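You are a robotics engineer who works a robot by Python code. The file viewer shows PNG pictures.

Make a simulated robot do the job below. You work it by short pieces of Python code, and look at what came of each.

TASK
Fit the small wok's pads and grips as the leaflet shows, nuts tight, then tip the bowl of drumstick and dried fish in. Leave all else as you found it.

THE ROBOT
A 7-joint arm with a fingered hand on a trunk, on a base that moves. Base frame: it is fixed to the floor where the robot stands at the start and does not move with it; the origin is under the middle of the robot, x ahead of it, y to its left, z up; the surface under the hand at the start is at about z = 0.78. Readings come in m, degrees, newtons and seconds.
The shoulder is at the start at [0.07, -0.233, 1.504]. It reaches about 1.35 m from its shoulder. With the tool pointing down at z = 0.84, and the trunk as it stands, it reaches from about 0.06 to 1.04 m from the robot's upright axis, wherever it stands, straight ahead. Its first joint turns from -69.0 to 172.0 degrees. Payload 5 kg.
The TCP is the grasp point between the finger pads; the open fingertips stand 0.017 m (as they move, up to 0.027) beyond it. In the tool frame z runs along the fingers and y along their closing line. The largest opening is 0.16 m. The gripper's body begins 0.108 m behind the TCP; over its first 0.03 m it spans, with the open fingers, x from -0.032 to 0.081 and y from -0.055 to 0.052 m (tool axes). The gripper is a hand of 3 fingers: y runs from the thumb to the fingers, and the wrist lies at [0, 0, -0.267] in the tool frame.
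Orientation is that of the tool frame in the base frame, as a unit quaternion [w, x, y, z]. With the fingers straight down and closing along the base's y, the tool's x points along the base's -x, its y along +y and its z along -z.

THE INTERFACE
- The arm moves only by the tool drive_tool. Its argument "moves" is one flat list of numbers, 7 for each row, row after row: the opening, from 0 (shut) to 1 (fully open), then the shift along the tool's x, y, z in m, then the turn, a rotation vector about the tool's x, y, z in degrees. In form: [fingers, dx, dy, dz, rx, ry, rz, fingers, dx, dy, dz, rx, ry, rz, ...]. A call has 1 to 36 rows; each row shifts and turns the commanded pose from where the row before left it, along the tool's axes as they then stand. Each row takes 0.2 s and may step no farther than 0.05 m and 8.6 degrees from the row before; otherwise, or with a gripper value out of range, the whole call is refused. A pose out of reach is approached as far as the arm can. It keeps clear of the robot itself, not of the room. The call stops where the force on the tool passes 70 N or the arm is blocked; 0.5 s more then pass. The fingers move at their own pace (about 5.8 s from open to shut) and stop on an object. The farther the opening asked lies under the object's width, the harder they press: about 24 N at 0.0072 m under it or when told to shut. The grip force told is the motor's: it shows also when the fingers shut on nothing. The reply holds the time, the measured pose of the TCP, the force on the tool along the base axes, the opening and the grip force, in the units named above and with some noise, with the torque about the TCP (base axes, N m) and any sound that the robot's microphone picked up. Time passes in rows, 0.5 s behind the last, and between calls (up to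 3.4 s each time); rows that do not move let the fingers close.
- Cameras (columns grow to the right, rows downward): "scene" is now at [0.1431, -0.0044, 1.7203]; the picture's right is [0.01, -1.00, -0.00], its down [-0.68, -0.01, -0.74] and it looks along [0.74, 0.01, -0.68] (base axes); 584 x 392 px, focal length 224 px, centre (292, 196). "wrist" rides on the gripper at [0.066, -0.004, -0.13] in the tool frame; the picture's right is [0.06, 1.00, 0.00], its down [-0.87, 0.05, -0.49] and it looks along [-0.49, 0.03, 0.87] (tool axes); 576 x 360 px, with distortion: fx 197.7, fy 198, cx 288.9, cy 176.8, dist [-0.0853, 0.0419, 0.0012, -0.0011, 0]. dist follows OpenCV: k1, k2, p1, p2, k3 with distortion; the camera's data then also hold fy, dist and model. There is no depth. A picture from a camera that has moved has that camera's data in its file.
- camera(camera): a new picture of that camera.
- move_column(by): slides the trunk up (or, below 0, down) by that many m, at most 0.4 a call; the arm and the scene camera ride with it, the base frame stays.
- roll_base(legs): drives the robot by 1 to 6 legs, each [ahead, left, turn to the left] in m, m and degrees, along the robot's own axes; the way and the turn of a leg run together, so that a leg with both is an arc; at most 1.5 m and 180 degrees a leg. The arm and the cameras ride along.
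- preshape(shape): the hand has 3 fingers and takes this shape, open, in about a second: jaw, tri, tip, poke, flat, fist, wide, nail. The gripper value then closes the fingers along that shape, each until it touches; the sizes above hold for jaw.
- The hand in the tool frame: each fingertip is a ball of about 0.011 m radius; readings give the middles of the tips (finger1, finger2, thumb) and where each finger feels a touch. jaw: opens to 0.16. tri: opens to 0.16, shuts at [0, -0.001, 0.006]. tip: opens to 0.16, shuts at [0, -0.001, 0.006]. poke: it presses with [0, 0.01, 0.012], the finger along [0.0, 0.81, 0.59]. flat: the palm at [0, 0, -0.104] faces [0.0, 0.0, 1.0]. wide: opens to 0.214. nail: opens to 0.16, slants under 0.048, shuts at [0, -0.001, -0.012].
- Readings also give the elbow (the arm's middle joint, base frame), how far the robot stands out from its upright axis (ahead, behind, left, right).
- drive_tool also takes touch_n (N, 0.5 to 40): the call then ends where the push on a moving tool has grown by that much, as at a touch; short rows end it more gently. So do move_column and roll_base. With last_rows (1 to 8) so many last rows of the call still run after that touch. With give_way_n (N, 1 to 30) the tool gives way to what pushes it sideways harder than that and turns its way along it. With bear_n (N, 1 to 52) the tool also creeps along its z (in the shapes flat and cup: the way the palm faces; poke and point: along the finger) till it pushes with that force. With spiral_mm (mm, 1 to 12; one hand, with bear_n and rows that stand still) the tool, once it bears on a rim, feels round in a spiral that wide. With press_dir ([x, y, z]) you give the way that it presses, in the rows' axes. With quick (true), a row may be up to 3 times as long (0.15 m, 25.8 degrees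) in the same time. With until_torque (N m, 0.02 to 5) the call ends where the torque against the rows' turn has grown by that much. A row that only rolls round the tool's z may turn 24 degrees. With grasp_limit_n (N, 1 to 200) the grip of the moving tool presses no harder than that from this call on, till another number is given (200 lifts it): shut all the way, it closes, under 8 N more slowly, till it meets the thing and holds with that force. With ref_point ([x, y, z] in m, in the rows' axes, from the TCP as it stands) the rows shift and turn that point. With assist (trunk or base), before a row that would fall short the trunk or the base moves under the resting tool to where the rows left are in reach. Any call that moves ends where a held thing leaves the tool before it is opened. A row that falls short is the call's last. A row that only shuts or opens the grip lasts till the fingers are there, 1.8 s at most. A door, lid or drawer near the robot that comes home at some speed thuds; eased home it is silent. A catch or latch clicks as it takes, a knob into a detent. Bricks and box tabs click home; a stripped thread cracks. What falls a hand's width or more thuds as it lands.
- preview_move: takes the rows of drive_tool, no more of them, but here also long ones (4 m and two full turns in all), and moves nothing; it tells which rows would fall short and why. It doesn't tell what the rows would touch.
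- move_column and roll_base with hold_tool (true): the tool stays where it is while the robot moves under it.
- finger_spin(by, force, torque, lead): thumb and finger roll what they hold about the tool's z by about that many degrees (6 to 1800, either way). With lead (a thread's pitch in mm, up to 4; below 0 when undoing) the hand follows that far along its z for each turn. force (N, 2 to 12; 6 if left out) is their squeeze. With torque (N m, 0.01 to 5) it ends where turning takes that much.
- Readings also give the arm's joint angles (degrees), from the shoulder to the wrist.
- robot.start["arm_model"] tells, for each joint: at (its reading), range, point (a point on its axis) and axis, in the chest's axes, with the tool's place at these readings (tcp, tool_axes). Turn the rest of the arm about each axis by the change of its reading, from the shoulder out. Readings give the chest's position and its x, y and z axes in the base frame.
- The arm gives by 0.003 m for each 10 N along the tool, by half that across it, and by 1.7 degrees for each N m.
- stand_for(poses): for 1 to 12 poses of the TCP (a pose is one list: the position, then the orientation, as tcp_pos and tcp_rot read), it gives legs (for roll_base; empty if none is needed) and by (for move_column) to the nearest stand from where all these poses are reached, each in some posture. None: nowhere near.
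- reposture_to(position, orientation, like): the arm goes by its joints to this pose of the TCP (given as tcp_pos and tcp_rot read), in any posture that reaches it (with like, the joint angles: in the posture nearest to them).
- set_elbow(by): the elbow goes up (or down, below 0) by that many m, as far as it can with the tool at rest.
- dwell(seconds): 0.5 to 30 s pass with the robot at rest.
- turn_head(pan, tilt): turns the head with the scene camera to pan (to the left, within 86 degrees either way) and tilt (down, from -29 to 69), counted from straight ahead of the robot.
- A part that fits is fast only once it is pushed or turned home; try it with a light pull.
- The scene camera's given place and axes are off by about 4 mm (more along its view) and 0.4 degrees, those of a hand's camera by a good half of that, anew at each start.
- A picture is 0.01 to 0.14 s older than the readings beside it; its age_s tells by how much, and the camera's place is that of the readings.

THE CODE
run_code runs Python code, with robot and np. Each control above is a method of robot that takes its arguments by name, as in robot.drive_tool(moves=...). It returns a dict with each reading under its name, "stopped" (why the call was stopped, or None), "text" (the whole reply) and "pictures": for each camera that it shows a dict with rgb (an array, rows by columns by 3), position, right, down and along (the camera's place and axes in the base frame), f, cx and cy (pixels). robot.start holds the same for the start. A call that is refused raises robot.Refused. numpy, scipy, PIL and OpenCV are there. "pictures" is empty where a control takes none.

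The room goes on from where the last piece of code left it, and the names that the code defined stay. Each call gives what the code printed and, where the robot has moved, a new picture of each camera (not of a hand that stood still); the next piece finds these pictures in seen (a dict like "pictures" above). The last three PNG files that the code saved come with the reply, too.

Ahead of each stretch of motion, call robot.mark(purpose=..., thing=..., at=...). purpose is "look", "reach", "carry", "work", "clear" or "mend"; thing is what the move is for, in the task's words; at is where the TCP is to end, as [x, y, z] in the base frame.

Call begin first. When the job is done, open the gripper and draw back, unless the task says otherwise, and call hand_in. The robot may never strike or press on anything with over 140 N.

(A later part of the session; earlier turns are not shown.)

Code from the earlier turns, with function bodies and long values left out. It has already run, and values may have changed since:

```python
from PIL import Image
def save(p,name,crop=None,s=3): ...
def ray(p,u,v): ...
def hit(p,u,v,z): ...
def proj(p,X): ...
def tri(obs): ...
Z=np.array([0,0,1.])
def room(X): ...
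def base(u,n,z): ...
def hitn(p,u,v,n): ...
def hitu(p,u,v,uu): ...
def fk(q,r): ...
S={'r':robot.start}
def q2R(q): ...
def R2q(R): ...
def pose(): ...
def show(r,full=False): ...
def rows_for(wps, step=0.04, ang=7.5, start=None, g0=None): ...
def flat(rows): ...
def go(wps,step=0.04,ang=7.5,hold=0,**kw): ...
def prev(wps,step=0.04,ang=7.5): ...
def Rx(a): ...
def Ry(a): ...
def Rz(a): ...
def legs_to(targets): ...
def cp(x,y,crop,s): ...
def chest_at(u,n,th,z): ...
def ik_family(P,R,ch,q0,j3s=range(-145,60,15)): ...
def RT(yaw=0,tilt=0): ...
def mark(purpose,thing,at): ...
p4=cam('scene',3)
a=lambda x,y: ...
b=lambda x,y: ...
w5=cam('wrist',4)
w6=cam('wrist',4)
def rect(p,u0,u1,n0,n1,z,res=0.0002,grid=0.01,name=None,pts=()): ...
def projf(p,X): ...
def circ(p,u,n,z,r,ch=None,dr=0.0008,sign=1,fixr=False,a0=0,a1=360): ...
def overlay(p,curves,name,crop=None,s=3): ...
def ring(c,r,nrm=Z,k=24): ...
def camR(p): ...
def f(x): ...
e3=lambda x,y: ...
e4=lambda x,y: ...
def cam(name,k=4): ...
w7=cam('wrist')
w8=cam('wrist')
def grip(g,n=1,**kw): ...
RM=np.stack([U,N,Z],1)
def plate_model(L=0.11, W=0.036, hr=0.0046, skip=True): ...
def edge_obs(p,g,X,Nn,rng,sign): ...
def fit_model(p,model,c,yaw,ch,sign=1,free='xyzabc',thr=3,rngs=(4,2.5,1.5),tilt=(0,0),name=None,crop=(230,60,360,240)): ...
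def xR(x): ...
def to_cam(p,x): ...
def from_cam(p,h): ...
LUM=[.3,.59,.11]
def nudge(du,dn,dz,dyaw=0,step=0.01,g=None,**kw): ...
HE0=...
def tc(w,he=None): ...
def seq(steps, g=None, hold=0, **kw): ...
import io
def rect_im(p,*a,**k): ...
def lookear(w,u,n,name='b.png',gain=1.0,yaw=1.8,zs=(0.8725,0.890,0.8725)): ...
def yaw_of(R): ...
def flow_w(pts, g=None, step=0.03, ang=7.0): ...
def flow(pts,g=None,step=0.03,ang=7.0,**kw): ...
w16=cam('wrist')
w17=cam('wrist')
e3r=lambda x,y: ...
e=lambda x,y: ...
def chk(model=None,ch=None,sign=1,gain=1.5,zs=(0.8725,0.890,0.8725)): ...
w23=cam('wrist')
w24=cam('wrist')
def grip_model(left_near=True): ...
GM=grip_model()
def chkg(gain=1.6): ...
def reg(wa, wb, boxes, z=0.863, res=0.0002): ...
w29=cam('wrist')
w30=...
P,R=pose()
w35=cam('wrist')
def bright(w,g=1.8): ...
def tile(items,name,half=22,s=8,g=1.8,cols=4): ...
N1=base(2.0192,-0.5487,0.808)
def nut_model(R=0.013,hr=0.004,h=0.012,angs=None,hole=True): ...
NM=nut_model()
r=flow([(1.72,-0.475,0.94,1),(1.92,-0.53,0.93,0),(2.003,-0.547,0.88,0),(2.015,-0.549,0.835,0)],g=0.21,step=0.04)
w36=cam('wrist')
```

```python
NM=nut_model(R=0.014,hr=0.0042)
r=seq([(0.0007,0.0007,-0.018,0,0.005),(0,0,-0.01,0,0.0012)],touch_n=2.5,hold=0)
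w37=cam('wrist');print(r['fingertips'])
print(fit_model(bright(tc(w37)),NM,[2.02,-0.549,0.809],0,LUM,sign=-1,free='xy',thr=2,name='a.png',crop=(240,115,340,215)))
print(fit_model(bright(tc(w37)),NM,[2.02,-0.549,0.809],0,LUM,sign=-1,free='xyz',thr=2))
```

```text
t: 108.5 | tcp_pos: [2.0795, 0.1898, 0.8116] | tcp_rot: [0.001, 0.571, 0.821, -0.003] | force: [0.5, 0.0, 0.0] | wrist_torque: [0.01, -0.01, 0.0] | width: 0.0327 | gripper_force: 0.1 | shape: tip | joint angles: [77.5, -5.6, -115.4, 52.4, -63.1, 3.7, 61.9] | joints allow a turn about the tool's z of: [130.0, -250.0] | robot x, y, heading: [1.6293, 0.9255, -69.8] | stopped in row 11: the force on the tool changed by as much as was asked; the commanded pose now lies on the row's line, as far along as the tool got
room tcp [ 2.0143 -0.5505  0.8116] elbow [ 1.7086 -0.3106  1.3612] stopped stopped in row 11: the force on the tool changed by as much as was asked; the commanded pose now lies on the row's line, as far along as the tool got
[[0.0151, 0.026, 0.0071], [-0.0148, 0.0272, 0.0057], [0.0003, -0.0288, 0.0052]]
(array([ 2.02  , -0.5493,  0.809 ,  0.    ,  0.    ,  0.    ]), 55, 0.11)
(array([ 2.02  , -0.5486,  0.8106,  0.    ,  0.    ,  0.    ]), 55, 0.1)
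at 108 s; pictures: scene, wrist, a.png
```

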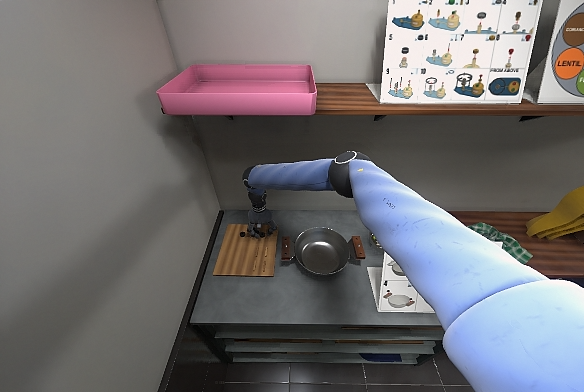

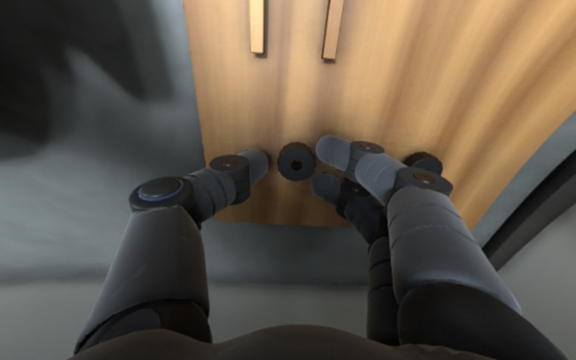

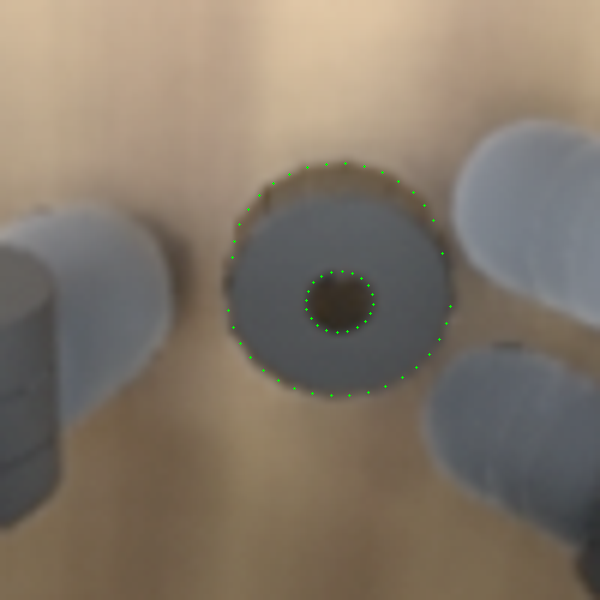

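```python
r=seq([(0,0,-0.0008,0,0.001)],g=0.0,hold=2,grasp_limit_n=8);print(r['fingertips'])
w38=cam('wrist')
x38=fit_model(bright(w38),NM,[2.02,-0.549,0.809],0,LUM,sign=-1,free='xy',thr=2,name='a.png',crop=(240,115,340,215));print(x38)
```

```text
t: 110.0 | tcp_pos: [2.0796, 0.191, 0.8103] | tcp_rot: [0.002, 0.571, 0.821, -0.003] | force: [1.6, -0.2, 1.4] | mean force: [-0.04, 0.21, 1.78] | wrist_torque: [0.08, -0.03, -0.05] | width: 0.0155 | gripper_force: 6.2 | shape: tip | touch: [[0.0118, 0.0144, 0.0094], [-0.0095, 0.0113, 0.0061], [0.0, -0.0112, 0.0061]] | joint angles: [77.5, -5.6, -115.4, 52.4, -63.1, 3.7, 61.9] | joints allow a turn about the tool's z of: [130.0, -250.0] | robot x, y, heading: [1.6293, 0.9255, -69.8]
room tcp [ 2.0148 -0.5494  0.8103] elbow [ 1.7086 -0.3106  1.3612] stopped None
[[0.0152, 0.0203, 0.0067], [-0.0142, 0.0179, 0.006], [-0.0003, -0.0202, 0.005]]
(array([ 2.0184, -0.5505,  0.809 ,  0.    ,  0.    ,  0.    ]), 47, 0.12)
at 110 s; pictures: scene, wrist, a.png
```

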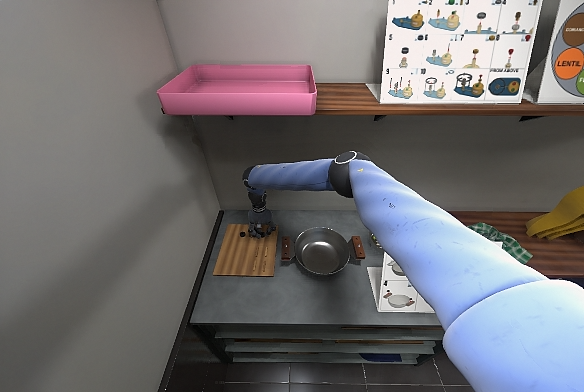

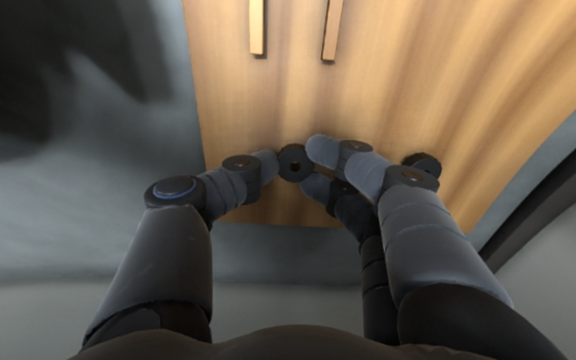

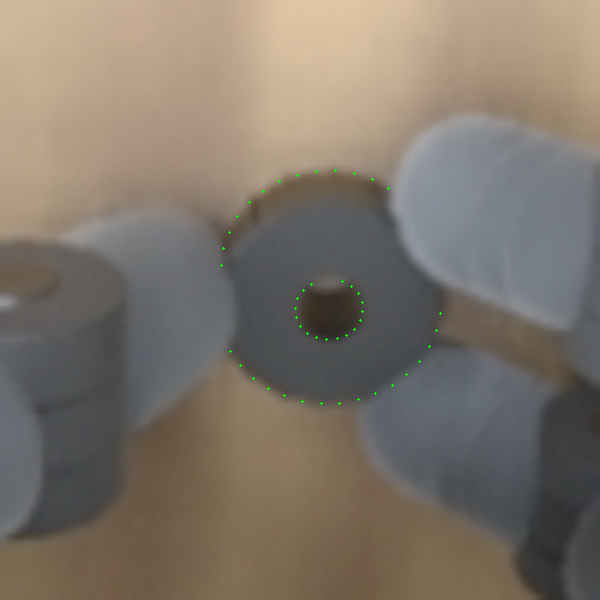

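```python
H=to_cam(w38,np.array([2.0184,-0.5504,0.8092,0,0,0]))
mark("carry","nut",base(1.897,-0.427,0.905))
P,R=pose();c=room(P)
r=go([(P+[0,0,0.016],None,None,0.008)])
assert len(r.get('touch',[]))==3
r=flow([(c[0]-0.012,c[1]+0.012,0.89,45),(1.93,-0.46,0.935,135),(1.897,-0.427,0.925,181.7)],ang=8)
print(r['fingertips'])
w39=cam('wrist');x=from_cam(w39,H);print(x)
print(fit_model(bright(w39),NM,x[:3],x[5],LUM,sign=0,free='xy',thr=2,rngs=(2,1.5),name='a.png',crop=(240,115,340,215)))
save(bright(w39,1.3),'b.png',crop=(210,40,380,230),s=5)
```

```text
t: 110.9 | tcp_pos: [2.0783, 0.1895, 0.8254] | tcp_rot: [0.001, 0.571, 0.821, -0.003] | force: [0.4, 0.0, 0.3] | wrist_torque: [-0.02, 0.05, 0.04] | width: 0.0161 | gripper_force: 7.5 | shape: tip | touch: [[0.0103, 0.0128, 0.0071], [-0.0104, 0.0104, 0.0061], [-0.0003, -0.0105, 0.0046]] | joint angles: [78.5, -5.0, -114.6, 54.1, -64.0, 3.3, 62.5] | joints allow a turn about the tool's z of: [130.0, -250.0] | robot x, y, heading: [1.6293, 0.9255, -69.8]
room tcp [ 2.0131 -0.5503  0.8254] elbow [ 1.7038 -0.3148  1.3746] stopped None
t: 116.3 | tcp_pos: [1.9271, 0.2659, 0.9264] | tcp_rot: [-0.002, 0.83, -0.558, 0.0] | force: [0.3, -0.4, -0.4] | wrist_torque: [0.0, 0.0, -0.01] | width: 0.0166 | gripper_force: 8.2 | shape: tip | touch: [[0.0101, 0.0127, 0.0056], [-0.0098, 0.0105, 0.0064], [-0.0005, -0.0113, 0.0049]] | joint angles: [97.7, 7.9, -129.0, 94.9, -51.5, 4.5, -95.7] | joints allow a turn about the tool's z of: [280.0, -80.0] | robot x, y, heading: [1.6293, 0.9255, -69.8]
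room tcp [ 1.8982 -0.4258  0.9264] elbow [ 1.569  -0.3287  1.5522] stopped None
[[0.0149, 0.0188, 0.0071], [-0.0142, 0.0179, 0.006], [-0.0003, -0.0202, 0.005]]
[   1.894    -0.4274    0.9237    0.0293   -0.264  -178.4099]
(array([   1.8944,   -0.427 ,    0.9237,    0.    ,    0.    , -178.4099]), 44, 0.49)
at 116 s; pictures: scene, wrist, a.png, b.png
```

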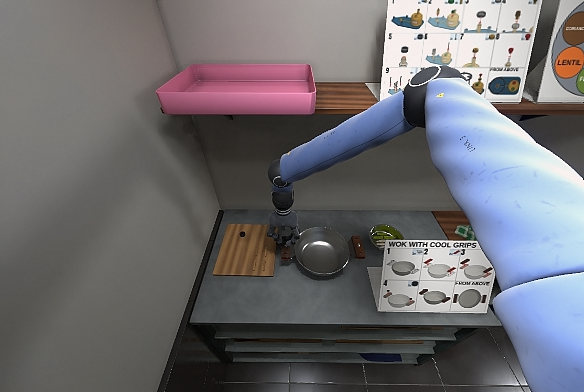

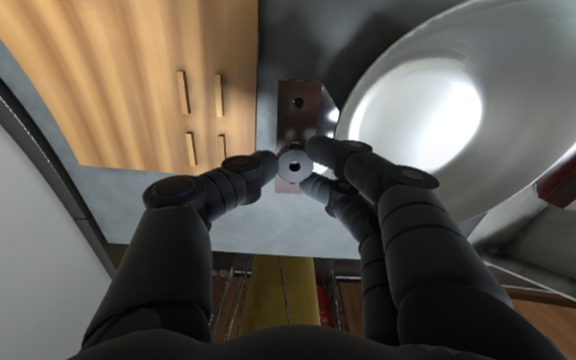

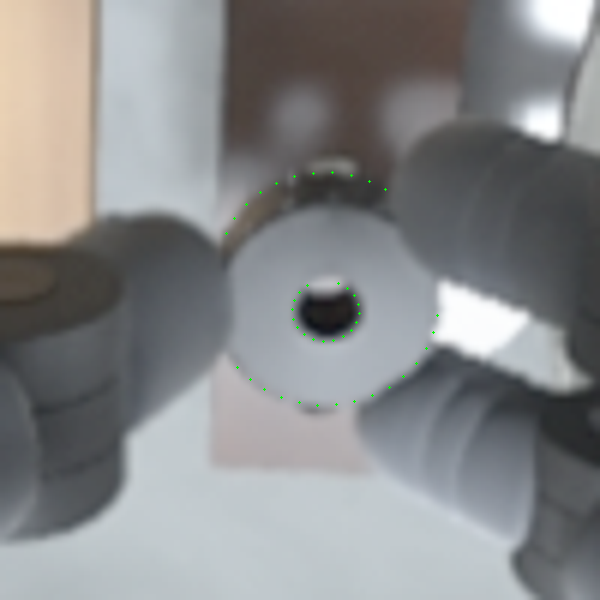

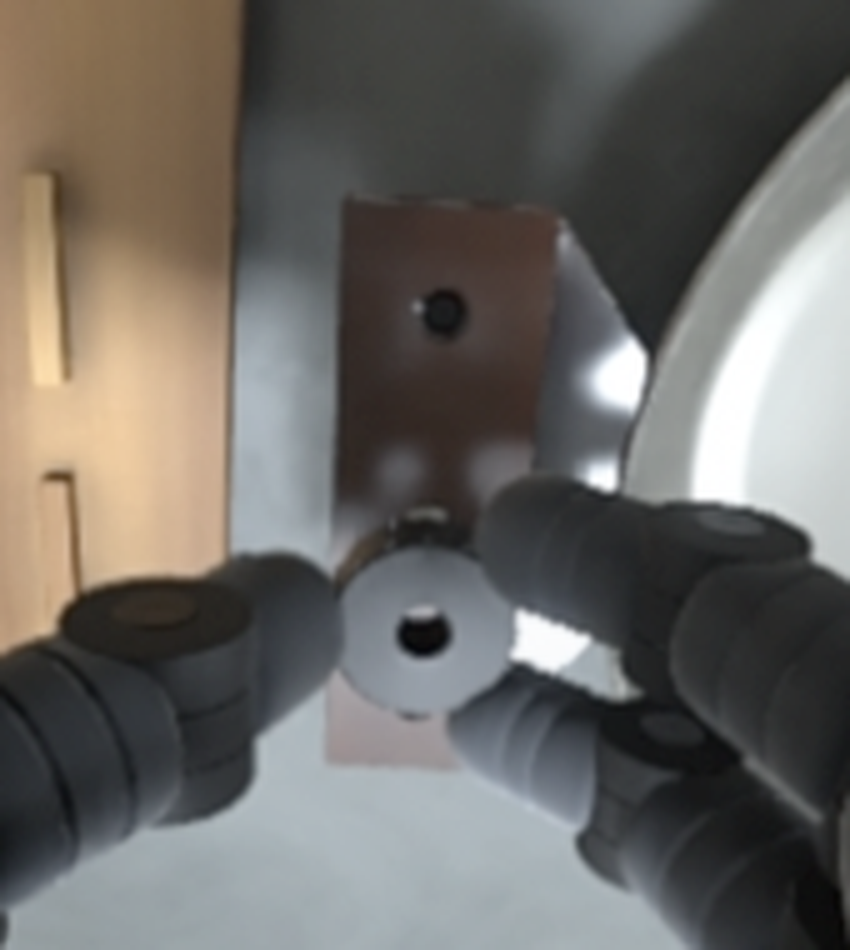

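```python
def grip_vis():
    pts,nr=plate_model(hr=0.0045,skip=False)
    hole=np.arange(len(pts))>=len(pts)-42
    m=(hole&(pts[:,1]>0.03))|(~hole&(pts[:,1]>0.012)&(pts[:,1]<0.0545))|(~hole&(pts[:,1]<-0.036)&(pts[:,0]<0.012))
    return pts[m],nr[m]
GV=grip_vis()
for fr in ('xyzc','xyc'): print(fit_model(bright(w39,1.4),GV,[1.8955,-0.427,0.880],181.7,LUM,sign=0,free=fr,thr=1.5,rngs=(3,2,1.2),name='a.png',crop=(250,70,345,205)))
print(circ(w39,1.8942,-0.4272,0.9237,0.013,sign=0),circ(w39,1.8942,-0.4272,0.9237,0.0042,sign=0))
print(circ(bright(w38),2.0184,-0.5504,0.8092,0.0042,sign=0))
lookear(w29,1.8959,-0.428,zs=(0.873,0.891,0.873),yaw=1.6)
Image.fromarray(np.hstack([rect_im(bright(w39,1.5),1.87,1.92,-0.49,-0.365,0.880,res=0.00012),rect_im(bright(w39,1.5),1.87,1.92,-0.49,-0.365,0.9237,res=0.00012)])).save('c.png')
```

```text
(array([  1.8956,  -0.4263,   0.8775,   0.    ,   0.    , 182.0214]), 25, 0.19)
(array([  1.8942,  -0.4283,   0.88  ,   0.    ,   0.    , 183.3922]), 32, 0.13)
(array([ 1.8941, -0.4269,  0.9237]), np.float64(0.013620192163195242), np.float64(5.643461539721767)) (array([ 1.894 , -0.4267,  0.9237]), np.float64(0.0037542689188673176), np.float64(8.95058594543851))
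(array([ 2.0186, -0.551 ,  0.8092]), np.float64(0.003662355558736178), np.float64(5.155130854253131))
at 116 s; pictures: a.png, b.png, c.png
```

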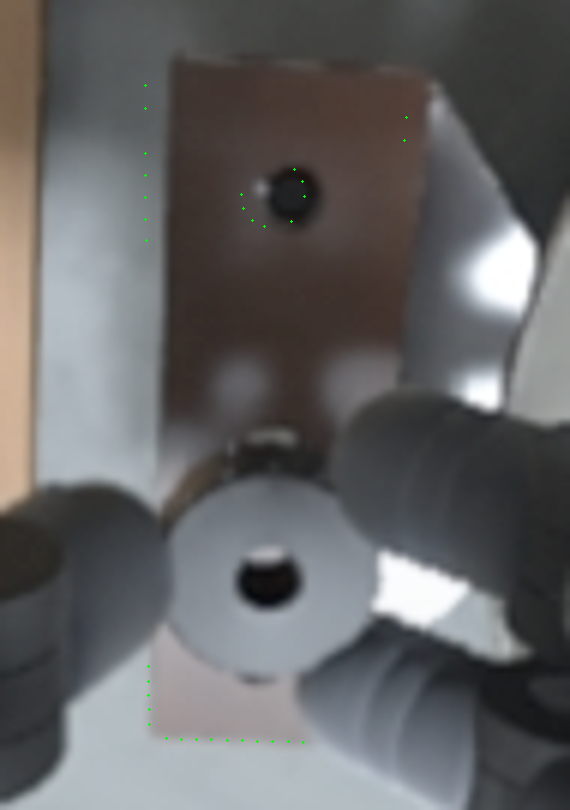

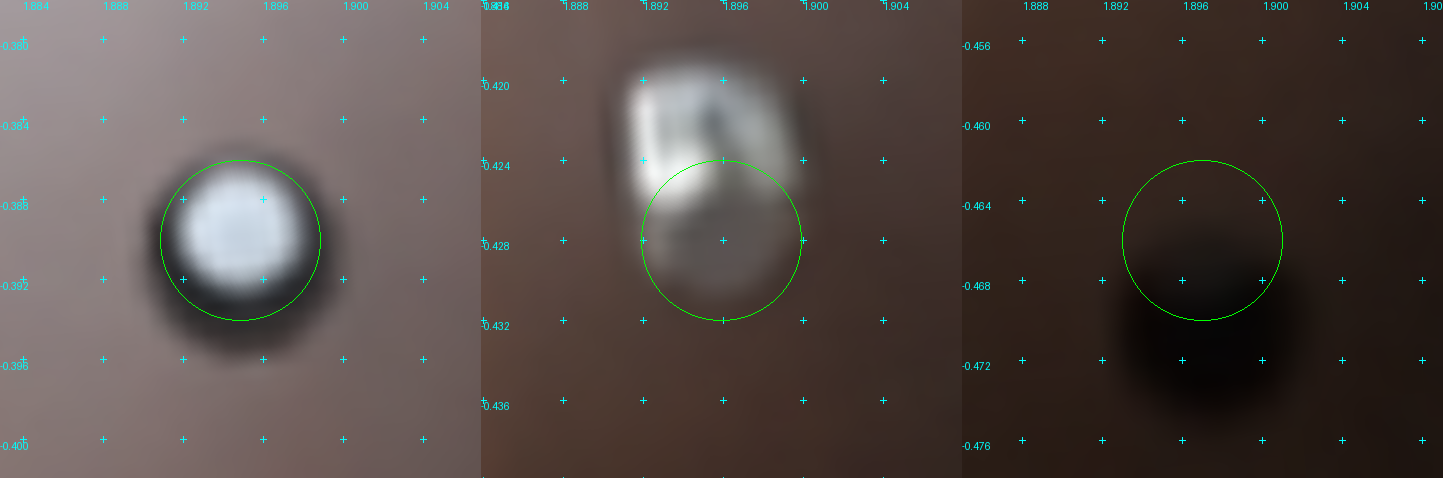

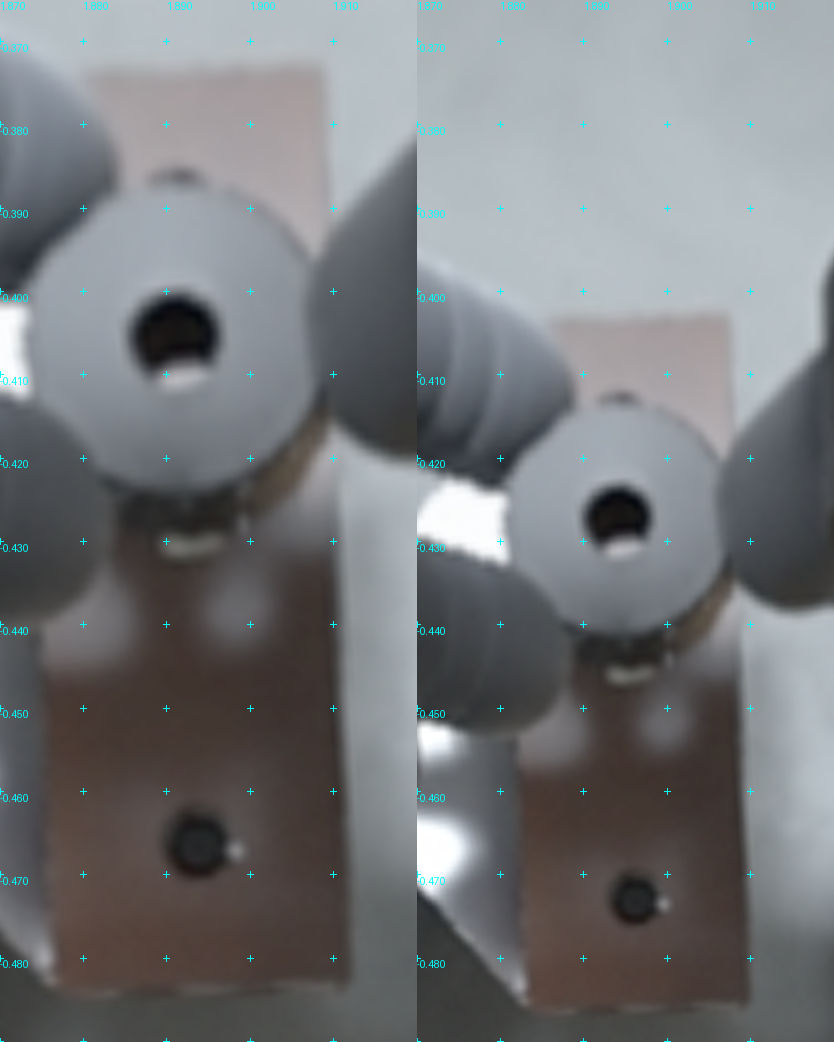

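```python
H=to_cam(w39,np.array([1.8941,-0.427,0.9237,0,0,181.7]))
def chkn(c,yaw):
    w=cam('wrist');x=from_cam(w,H);print('nut pred',x)
    print('nut seen',circ(w,*x[:3],0.0135,sign=0),circ(w,*x[:3],0.004,sign=0))
    for fr in ('xyzc','xyc'): print('grip',fit_model(bright(w,1.4),GV,c,yaw,LUM,sign=0,free=fr,thr=1.5,rngs=(3,2,1.2),name='a.png',crop=(240,70,355,225)))
    Image.fromarray(np.hstack([rect_im(bright(w,1.5),c[0]-.025,c[0]+.025,c[1]-.062,c[1]+.062,z,res=0.00012) for z in (0.880,x[2])])).save('c.png')
    return w
r=seq([(-0.0016,-0.0008,-0.018,0,0.005)])
w40=chkn([1.8926,-0.4283,0.880],181.7)
```

```text
t: 117.8 | tcp_pos: [1.9257, 0.2644, 0.9089] | tcp_rot: [-0.001, 0.832, -0.555, 0.003] | force: [0.0, -0.1, -0.8] | wrist_torque: [-0.03, 0.01, 0.01] | width: 0.0166 | gripper_force: 7.5 | shape: tip | touch: [[0.0088, 0.0134, 0.0062], [-0.0103, 0.0109, 0.0061], [0.0002, -0.0114, 0.0051]] | joint angles: [96.5, 7.7, -129.6, 94.2, -50.8, 3.4, -96.5] | joints allow a turn about the tool's z of: [280.0, -80.0] | robot x, y, heading: [1.6293, 0.9255, -69.8]
room tcp [ 1.8963 -0.4267  0.9089] elbow [ 1.5743 -0.3344  1.538 ] stopped None
nut pred [   1.8931   -0.4279    0.9066   -0.3583    0.0304 -177.7967]
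nut seen (array([ 1.893 , -0.4277,  0.9066]), np.float64(0.013741315481053003), np.float64(5.3591233660898565)) (array([ 1.893 , -0.4275,  0.9066]), np.float64(0.003771331986742164), np.float64(8.27777219703394))
grip (array([  1.8927,  -0.4291,   0.8801,   0.    ,   0.    , 181.5386]), 55, 0.16)
grip (array([  1.8927,  -0.4291,   0.88  ,   0.    ,   0.    , 181.5391]), 55, 0.18)
at 118 s; pictures: scene, wrist, a.png, c.png
```

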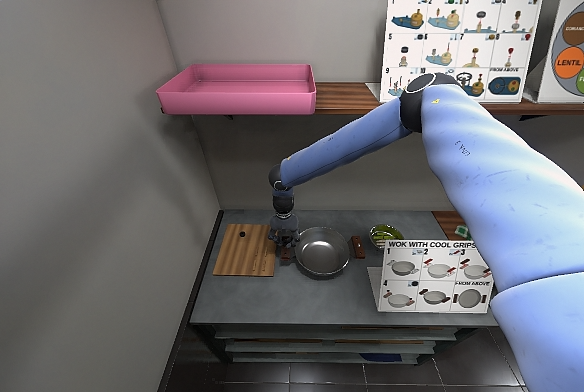

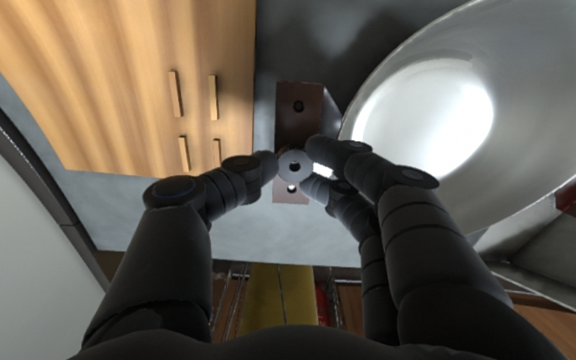

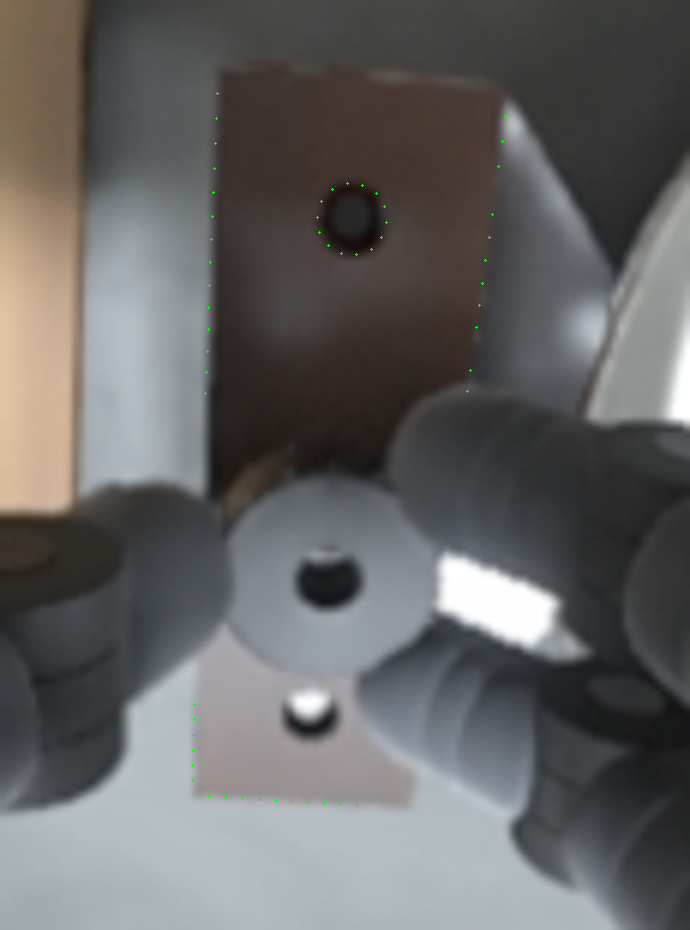

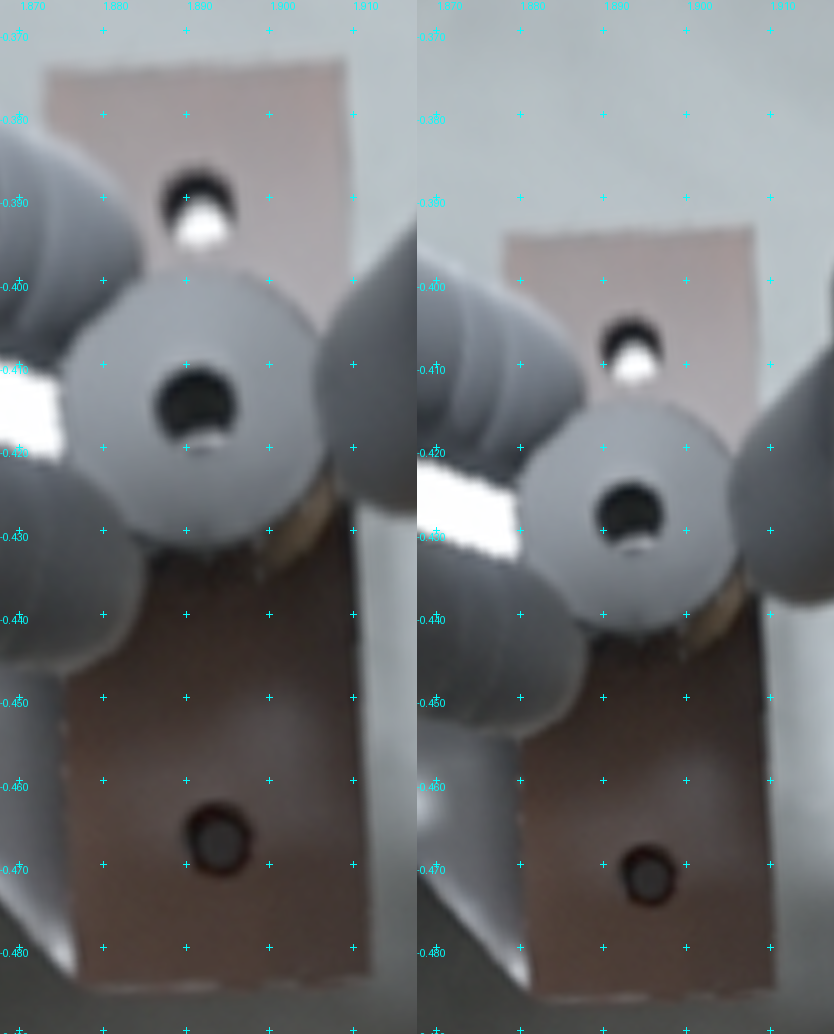

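```python
r=seq([(-0.0001,-0.0009,-0.001,0,0.002),(0,0,-0.012,0,0.001)],touch_n=2.5,hold=2)
w41=chkn([1.8927,-0.429,0.880],181.7)
```

```text
t: 119.2 | tcp_pos: [1.9257, 0.2645, 0.9069] | tcp_rot: [-0.001, 0.832, -0.555, 0.002] | force: [0.6, 0.1, 0.5] | wrist_torque: [0.01, 0.02, 0.0] | width: 0.0167 | gripper_force: 7.8 | shape: tip | touch: [[0.0104, 0.012, 0.0064], [-0.0097, 0.0105, 0.0056], [-0.0002, -0.0109, 0.0055]] | joint angles: [96.4, 7.6, -129.7, 93.9, -50.8, 3.4, -96.6] | joints allow a turn about the tool's z of: [280.0, -80.0] | robot x, y, heading: [1.6293, 0.9255, -69.8] | stopped in row 4: the force on the tool changed by as much as was asked; the commanded pose now lies on the row's line, as far along as the tool got
room tcp [ 1.8964 -0.4266  0.9069] elbow [ 1.5726 -0.332   1.5354] stopped stopped in row 4: the force on the tool changed by as much as was asked; the commanded pose now lies on the row's line, as far along as the tool got
nut pred [   1.893    -0.4295    0.9067   -0.3716    0.0263 -177.8034]
nut seen (array([ 1.8925, -0.43  ,  0.9067]), np.float64(0.013408923757016642), np.float64(5.490431327006483)) (array([ 1.893 , -0.4295,  0.9067]), np.float64(0.004096497477152807), np.float64(8.90330881548709))
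grip (array([  1.8925,  -0.4294,   0.8811,   0.    ,   0.    , 181.5769]), 52, 0.19)
grip (array([  1.8925,  -0.4291,   0.88  ,   0.    ,   0.    , 181.5418]), 53, 0.18)
at 119 s; pictures: scene, wrist, a.png, c.png
```

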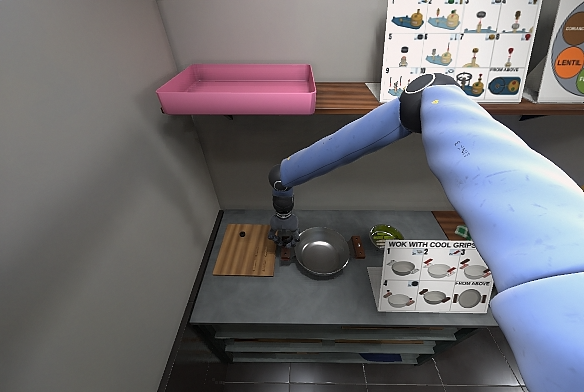

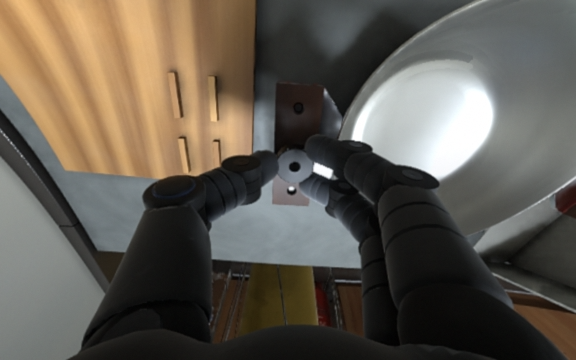

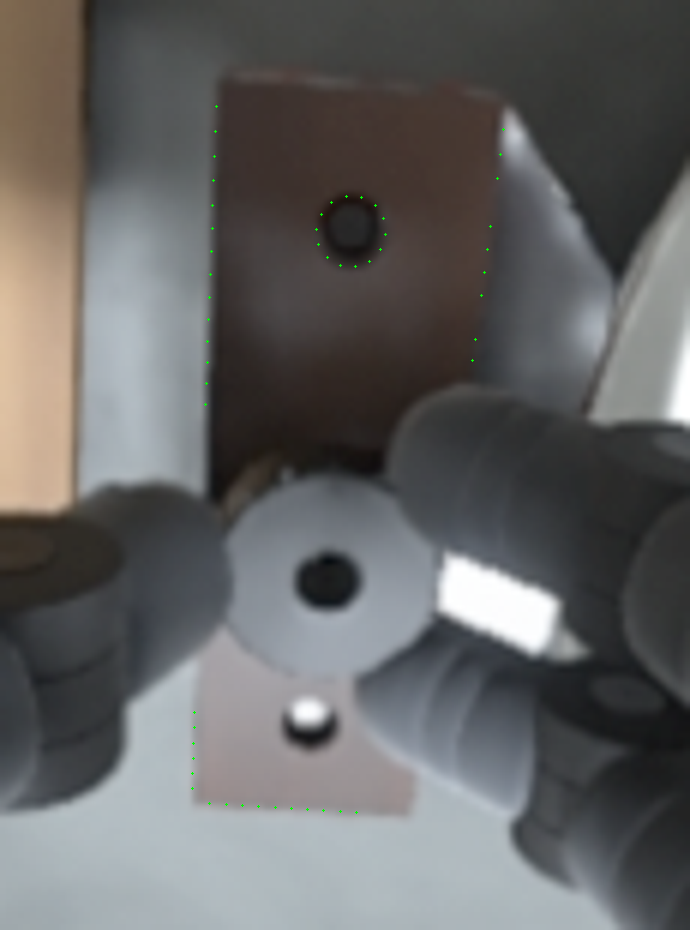

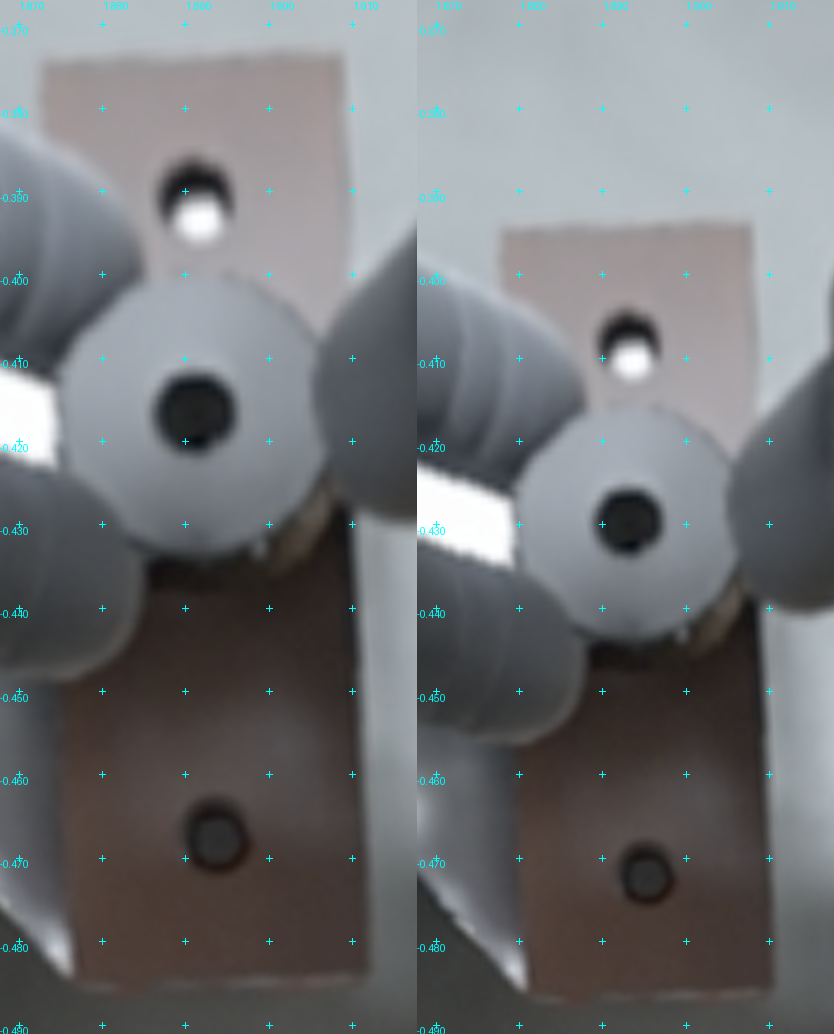

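```python
r=seq([(-0.0002,0.0003,-0.001,0,0.002),(0,0,-0.009,0,0.001)],touch_n=3.2,hold=2)
w42=chkn([1.8927,-0.429,0.880],181.7)
```

```text
t: 120.4 | tcp_pos: [1.9266, 0.2637, 0.9071] | tcp_rot: [-0.001, 0.832, -0.555, 0.002] | force: [-1.0, 0.2, 2.0] | wrist_torque: [0.04, -0.01, -0.02] | width: 0.0168 | gripper_force: 8.2 | shape: tip | touch: [[0.0102, 0.0123, 0.0063], [-0.01, 0.0106, 0.0062], [-0.0001, -0.0114, 0.0049]] | joint angles: [96.3, 7.6, -129.7, 93.8, -50.8, 3.4, -96.7] | joints allow a turn about the tool's z of: [280.0, -80.0] | robot x, y, heading: [1.6293, 0.9255, -69.8] | stopped in row 3: the force on the tool changed by as much as was asked; the commanded pose now lies on the row's line, as far along as the tool got
room tcp [ 1.8969 -0.4277  0.9071] elbow [ 1.5729 -0.3336  1.5365] stopped stopped in row 3: the force on the tool changed by as much as was asked; the commanded pose now lies on the row's line, as far along as the tool got
nut pred [   1.8926   -0.4288    0.905    -0.3756    0.0186 -177.8124]
nut seen (array([ 1.8922, -0.4291,  0.905 ]), np.float64(0.013540786669887322), np.float64(5.858682939105116)) (array([ 1.8927, -0.4288,  0.905 ]), np.float64(0.004116764188536576), np.float64(9.198117619477173))
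grip (array([  1.8923,  -0.4289,   0.88  ,   0.    ,   0.    , 181.6595]), 52, 0.14)
grip (array([  1.8923,  -0.4289,   0.88  ,   0.    ,   0.    , 181.6434]), 52, 0.11)
at 120 s; pictures: scene, wrist, a.png, c.png
```

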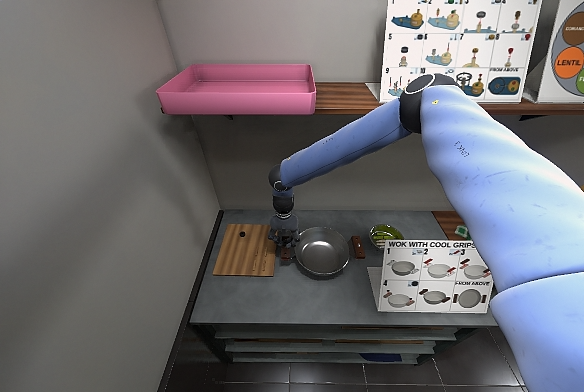

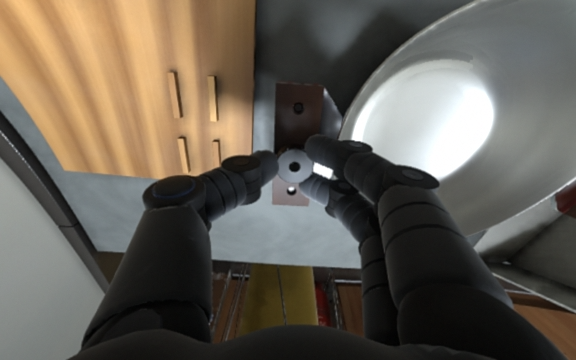

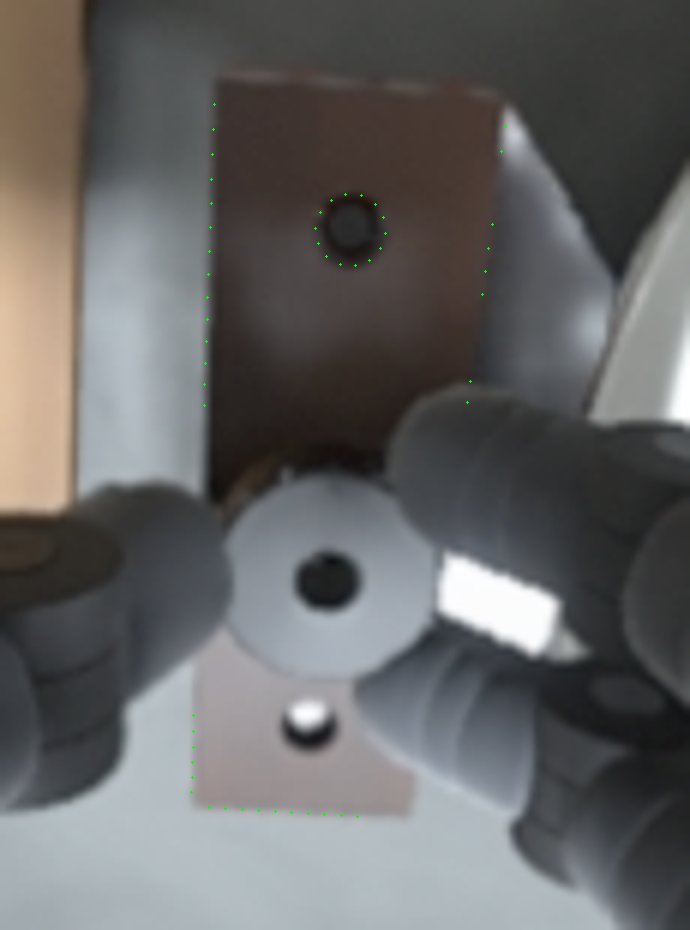

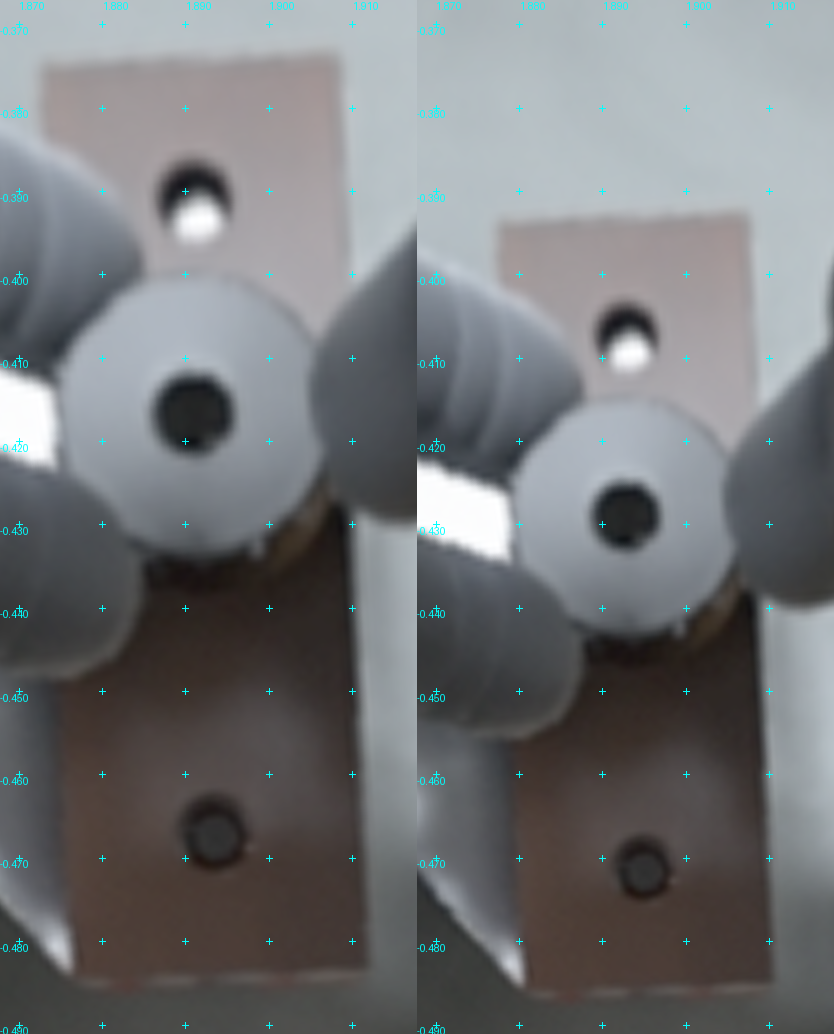

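```python
print(HE0[0]+HE0[1]@H[0])
mark("work","nut",base(1.896,-0.428,0.896))
REF=[0.0006,0.0023,0.008]
def roll(deg,g,per=18,dz=0.0,pre=0,hold=0,**kw):
    n=int(np.ceil(abs(deg)/per))
    rows=[[g,0,0,0,0,0,0]]*pre+[[g,0,0,dz/n,0,0,deg/n]]*n+[[g,0,0,0,0,0,0]]*hold
    r=robot.drive_tool(moves=flat(rows),ref_point=[float(x) for x in REF],**kw);S['g']=g;return show(r)
try:
    r=roll(265,0.0,per=15,bear_n=2,until_torque=0.25)
except robot.Refused as e:
    print('refused',e)
    r=roll(265,0.0,per=8.5,bear_n=2,until_torque=0.25)
w43=cam('wrist');save(bright(w43,1.4),'a.png',crop=(210,80,380,230),s=6);print(from_cam(w43,H))
```

```text
[0.0002 0.0043 0.0016]
t: 124.6 | tcp_pos: [1.9212, 0.2622, 0.9013] | tcp_rot: [-0.002, 0.972, 0.233, 0.001] | force: [-2.0, -0.1, 3.1] | wrist_torque: [-0.02, 0.02, 0.02] | width: 0.0174 | gripper_force: 7.4 | shape: tip | touch: [[0.0101, 0.0124, 0.0062], [-0.0103, 0.0112, 0.0062], [-0.0006, -0.0115, 0.0055]] | joint angles: [70.3, 16.8, -89.4, 88.5, -84.0, -18.8, 154.0] | joints allow a turn about the tool's z of: [20.0, -350.0] | robot x, y, heading: [1.6293, 0.9255, -69.8]
room tcp [ 1.8914 -0.4272  0.9013] elbow [ 1.4903 -0.2895  1.313 ] stopped None
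[  1.8939  -0.4307   0.8993  -0.0308  -0.4869 -83.2945]
at 125 s; pictures: scene, wrist, a.png
```

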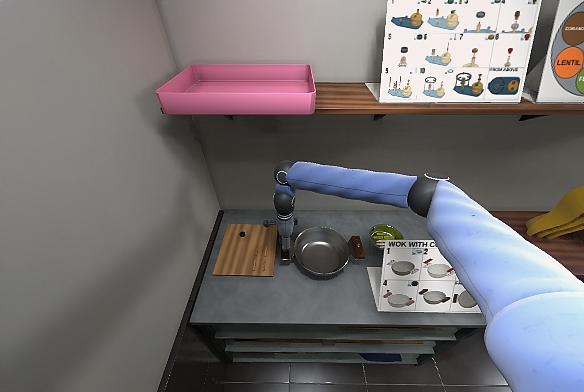

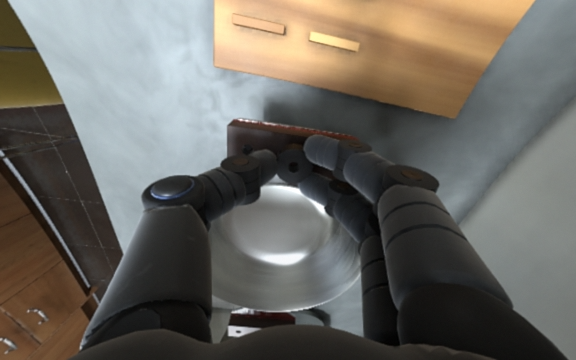

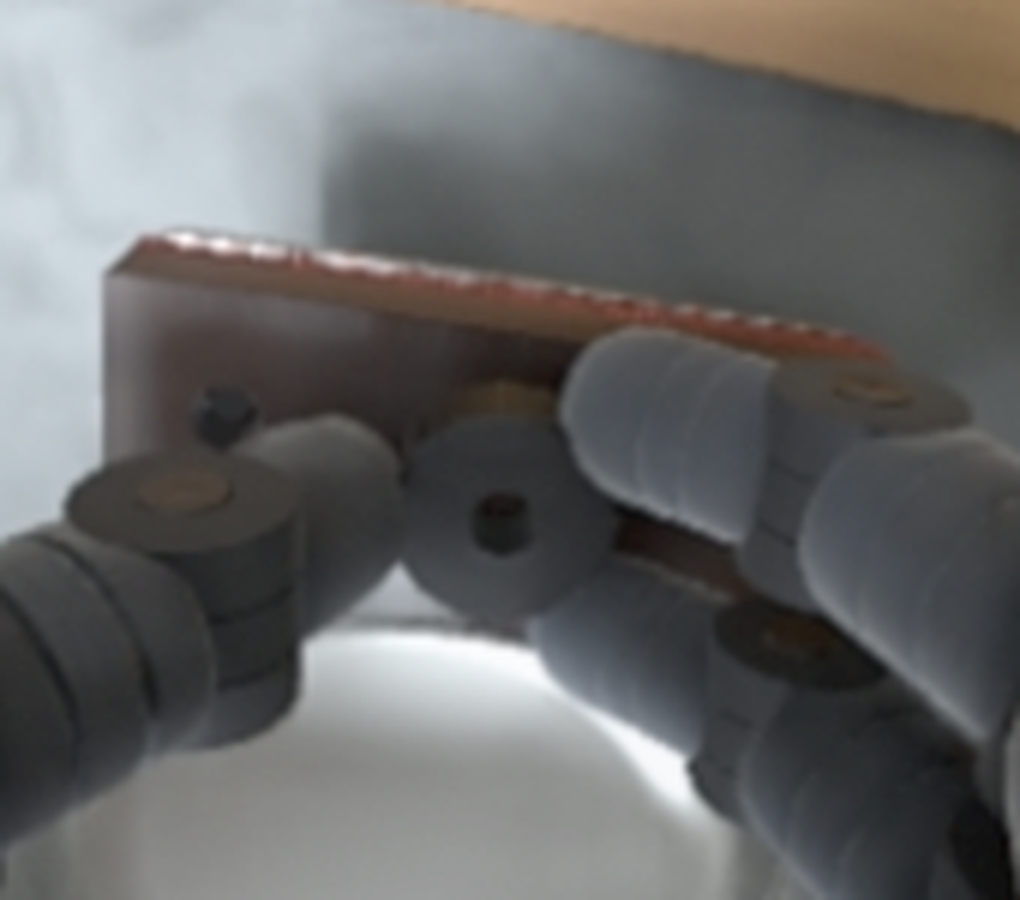

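```python
p5=cam('scene')
def ears(p,name):
    C=[ring(base(1.733,-0.432,0.861),0.124,k=60)]
    for c in ((1.8945,-0.428),(1.5715,-0.437)):
        pts=plate_model(skip=False)[0][:-42:3];C.append(base(*c,0.88)+pts@(RM@Rz(1.7)).T)
    overlay(p,C,name,crop=(270,215,380,290),s=12)
ears(p5,'a.png');ears(p4,'b.png')
rect(bright(w43,1.5),1.86,1.93,-0.49,-0.365,0.880,res=0.00012,name='c.png')
```

```text
at 125 s; pictures: a.png, b.png, c.png
```

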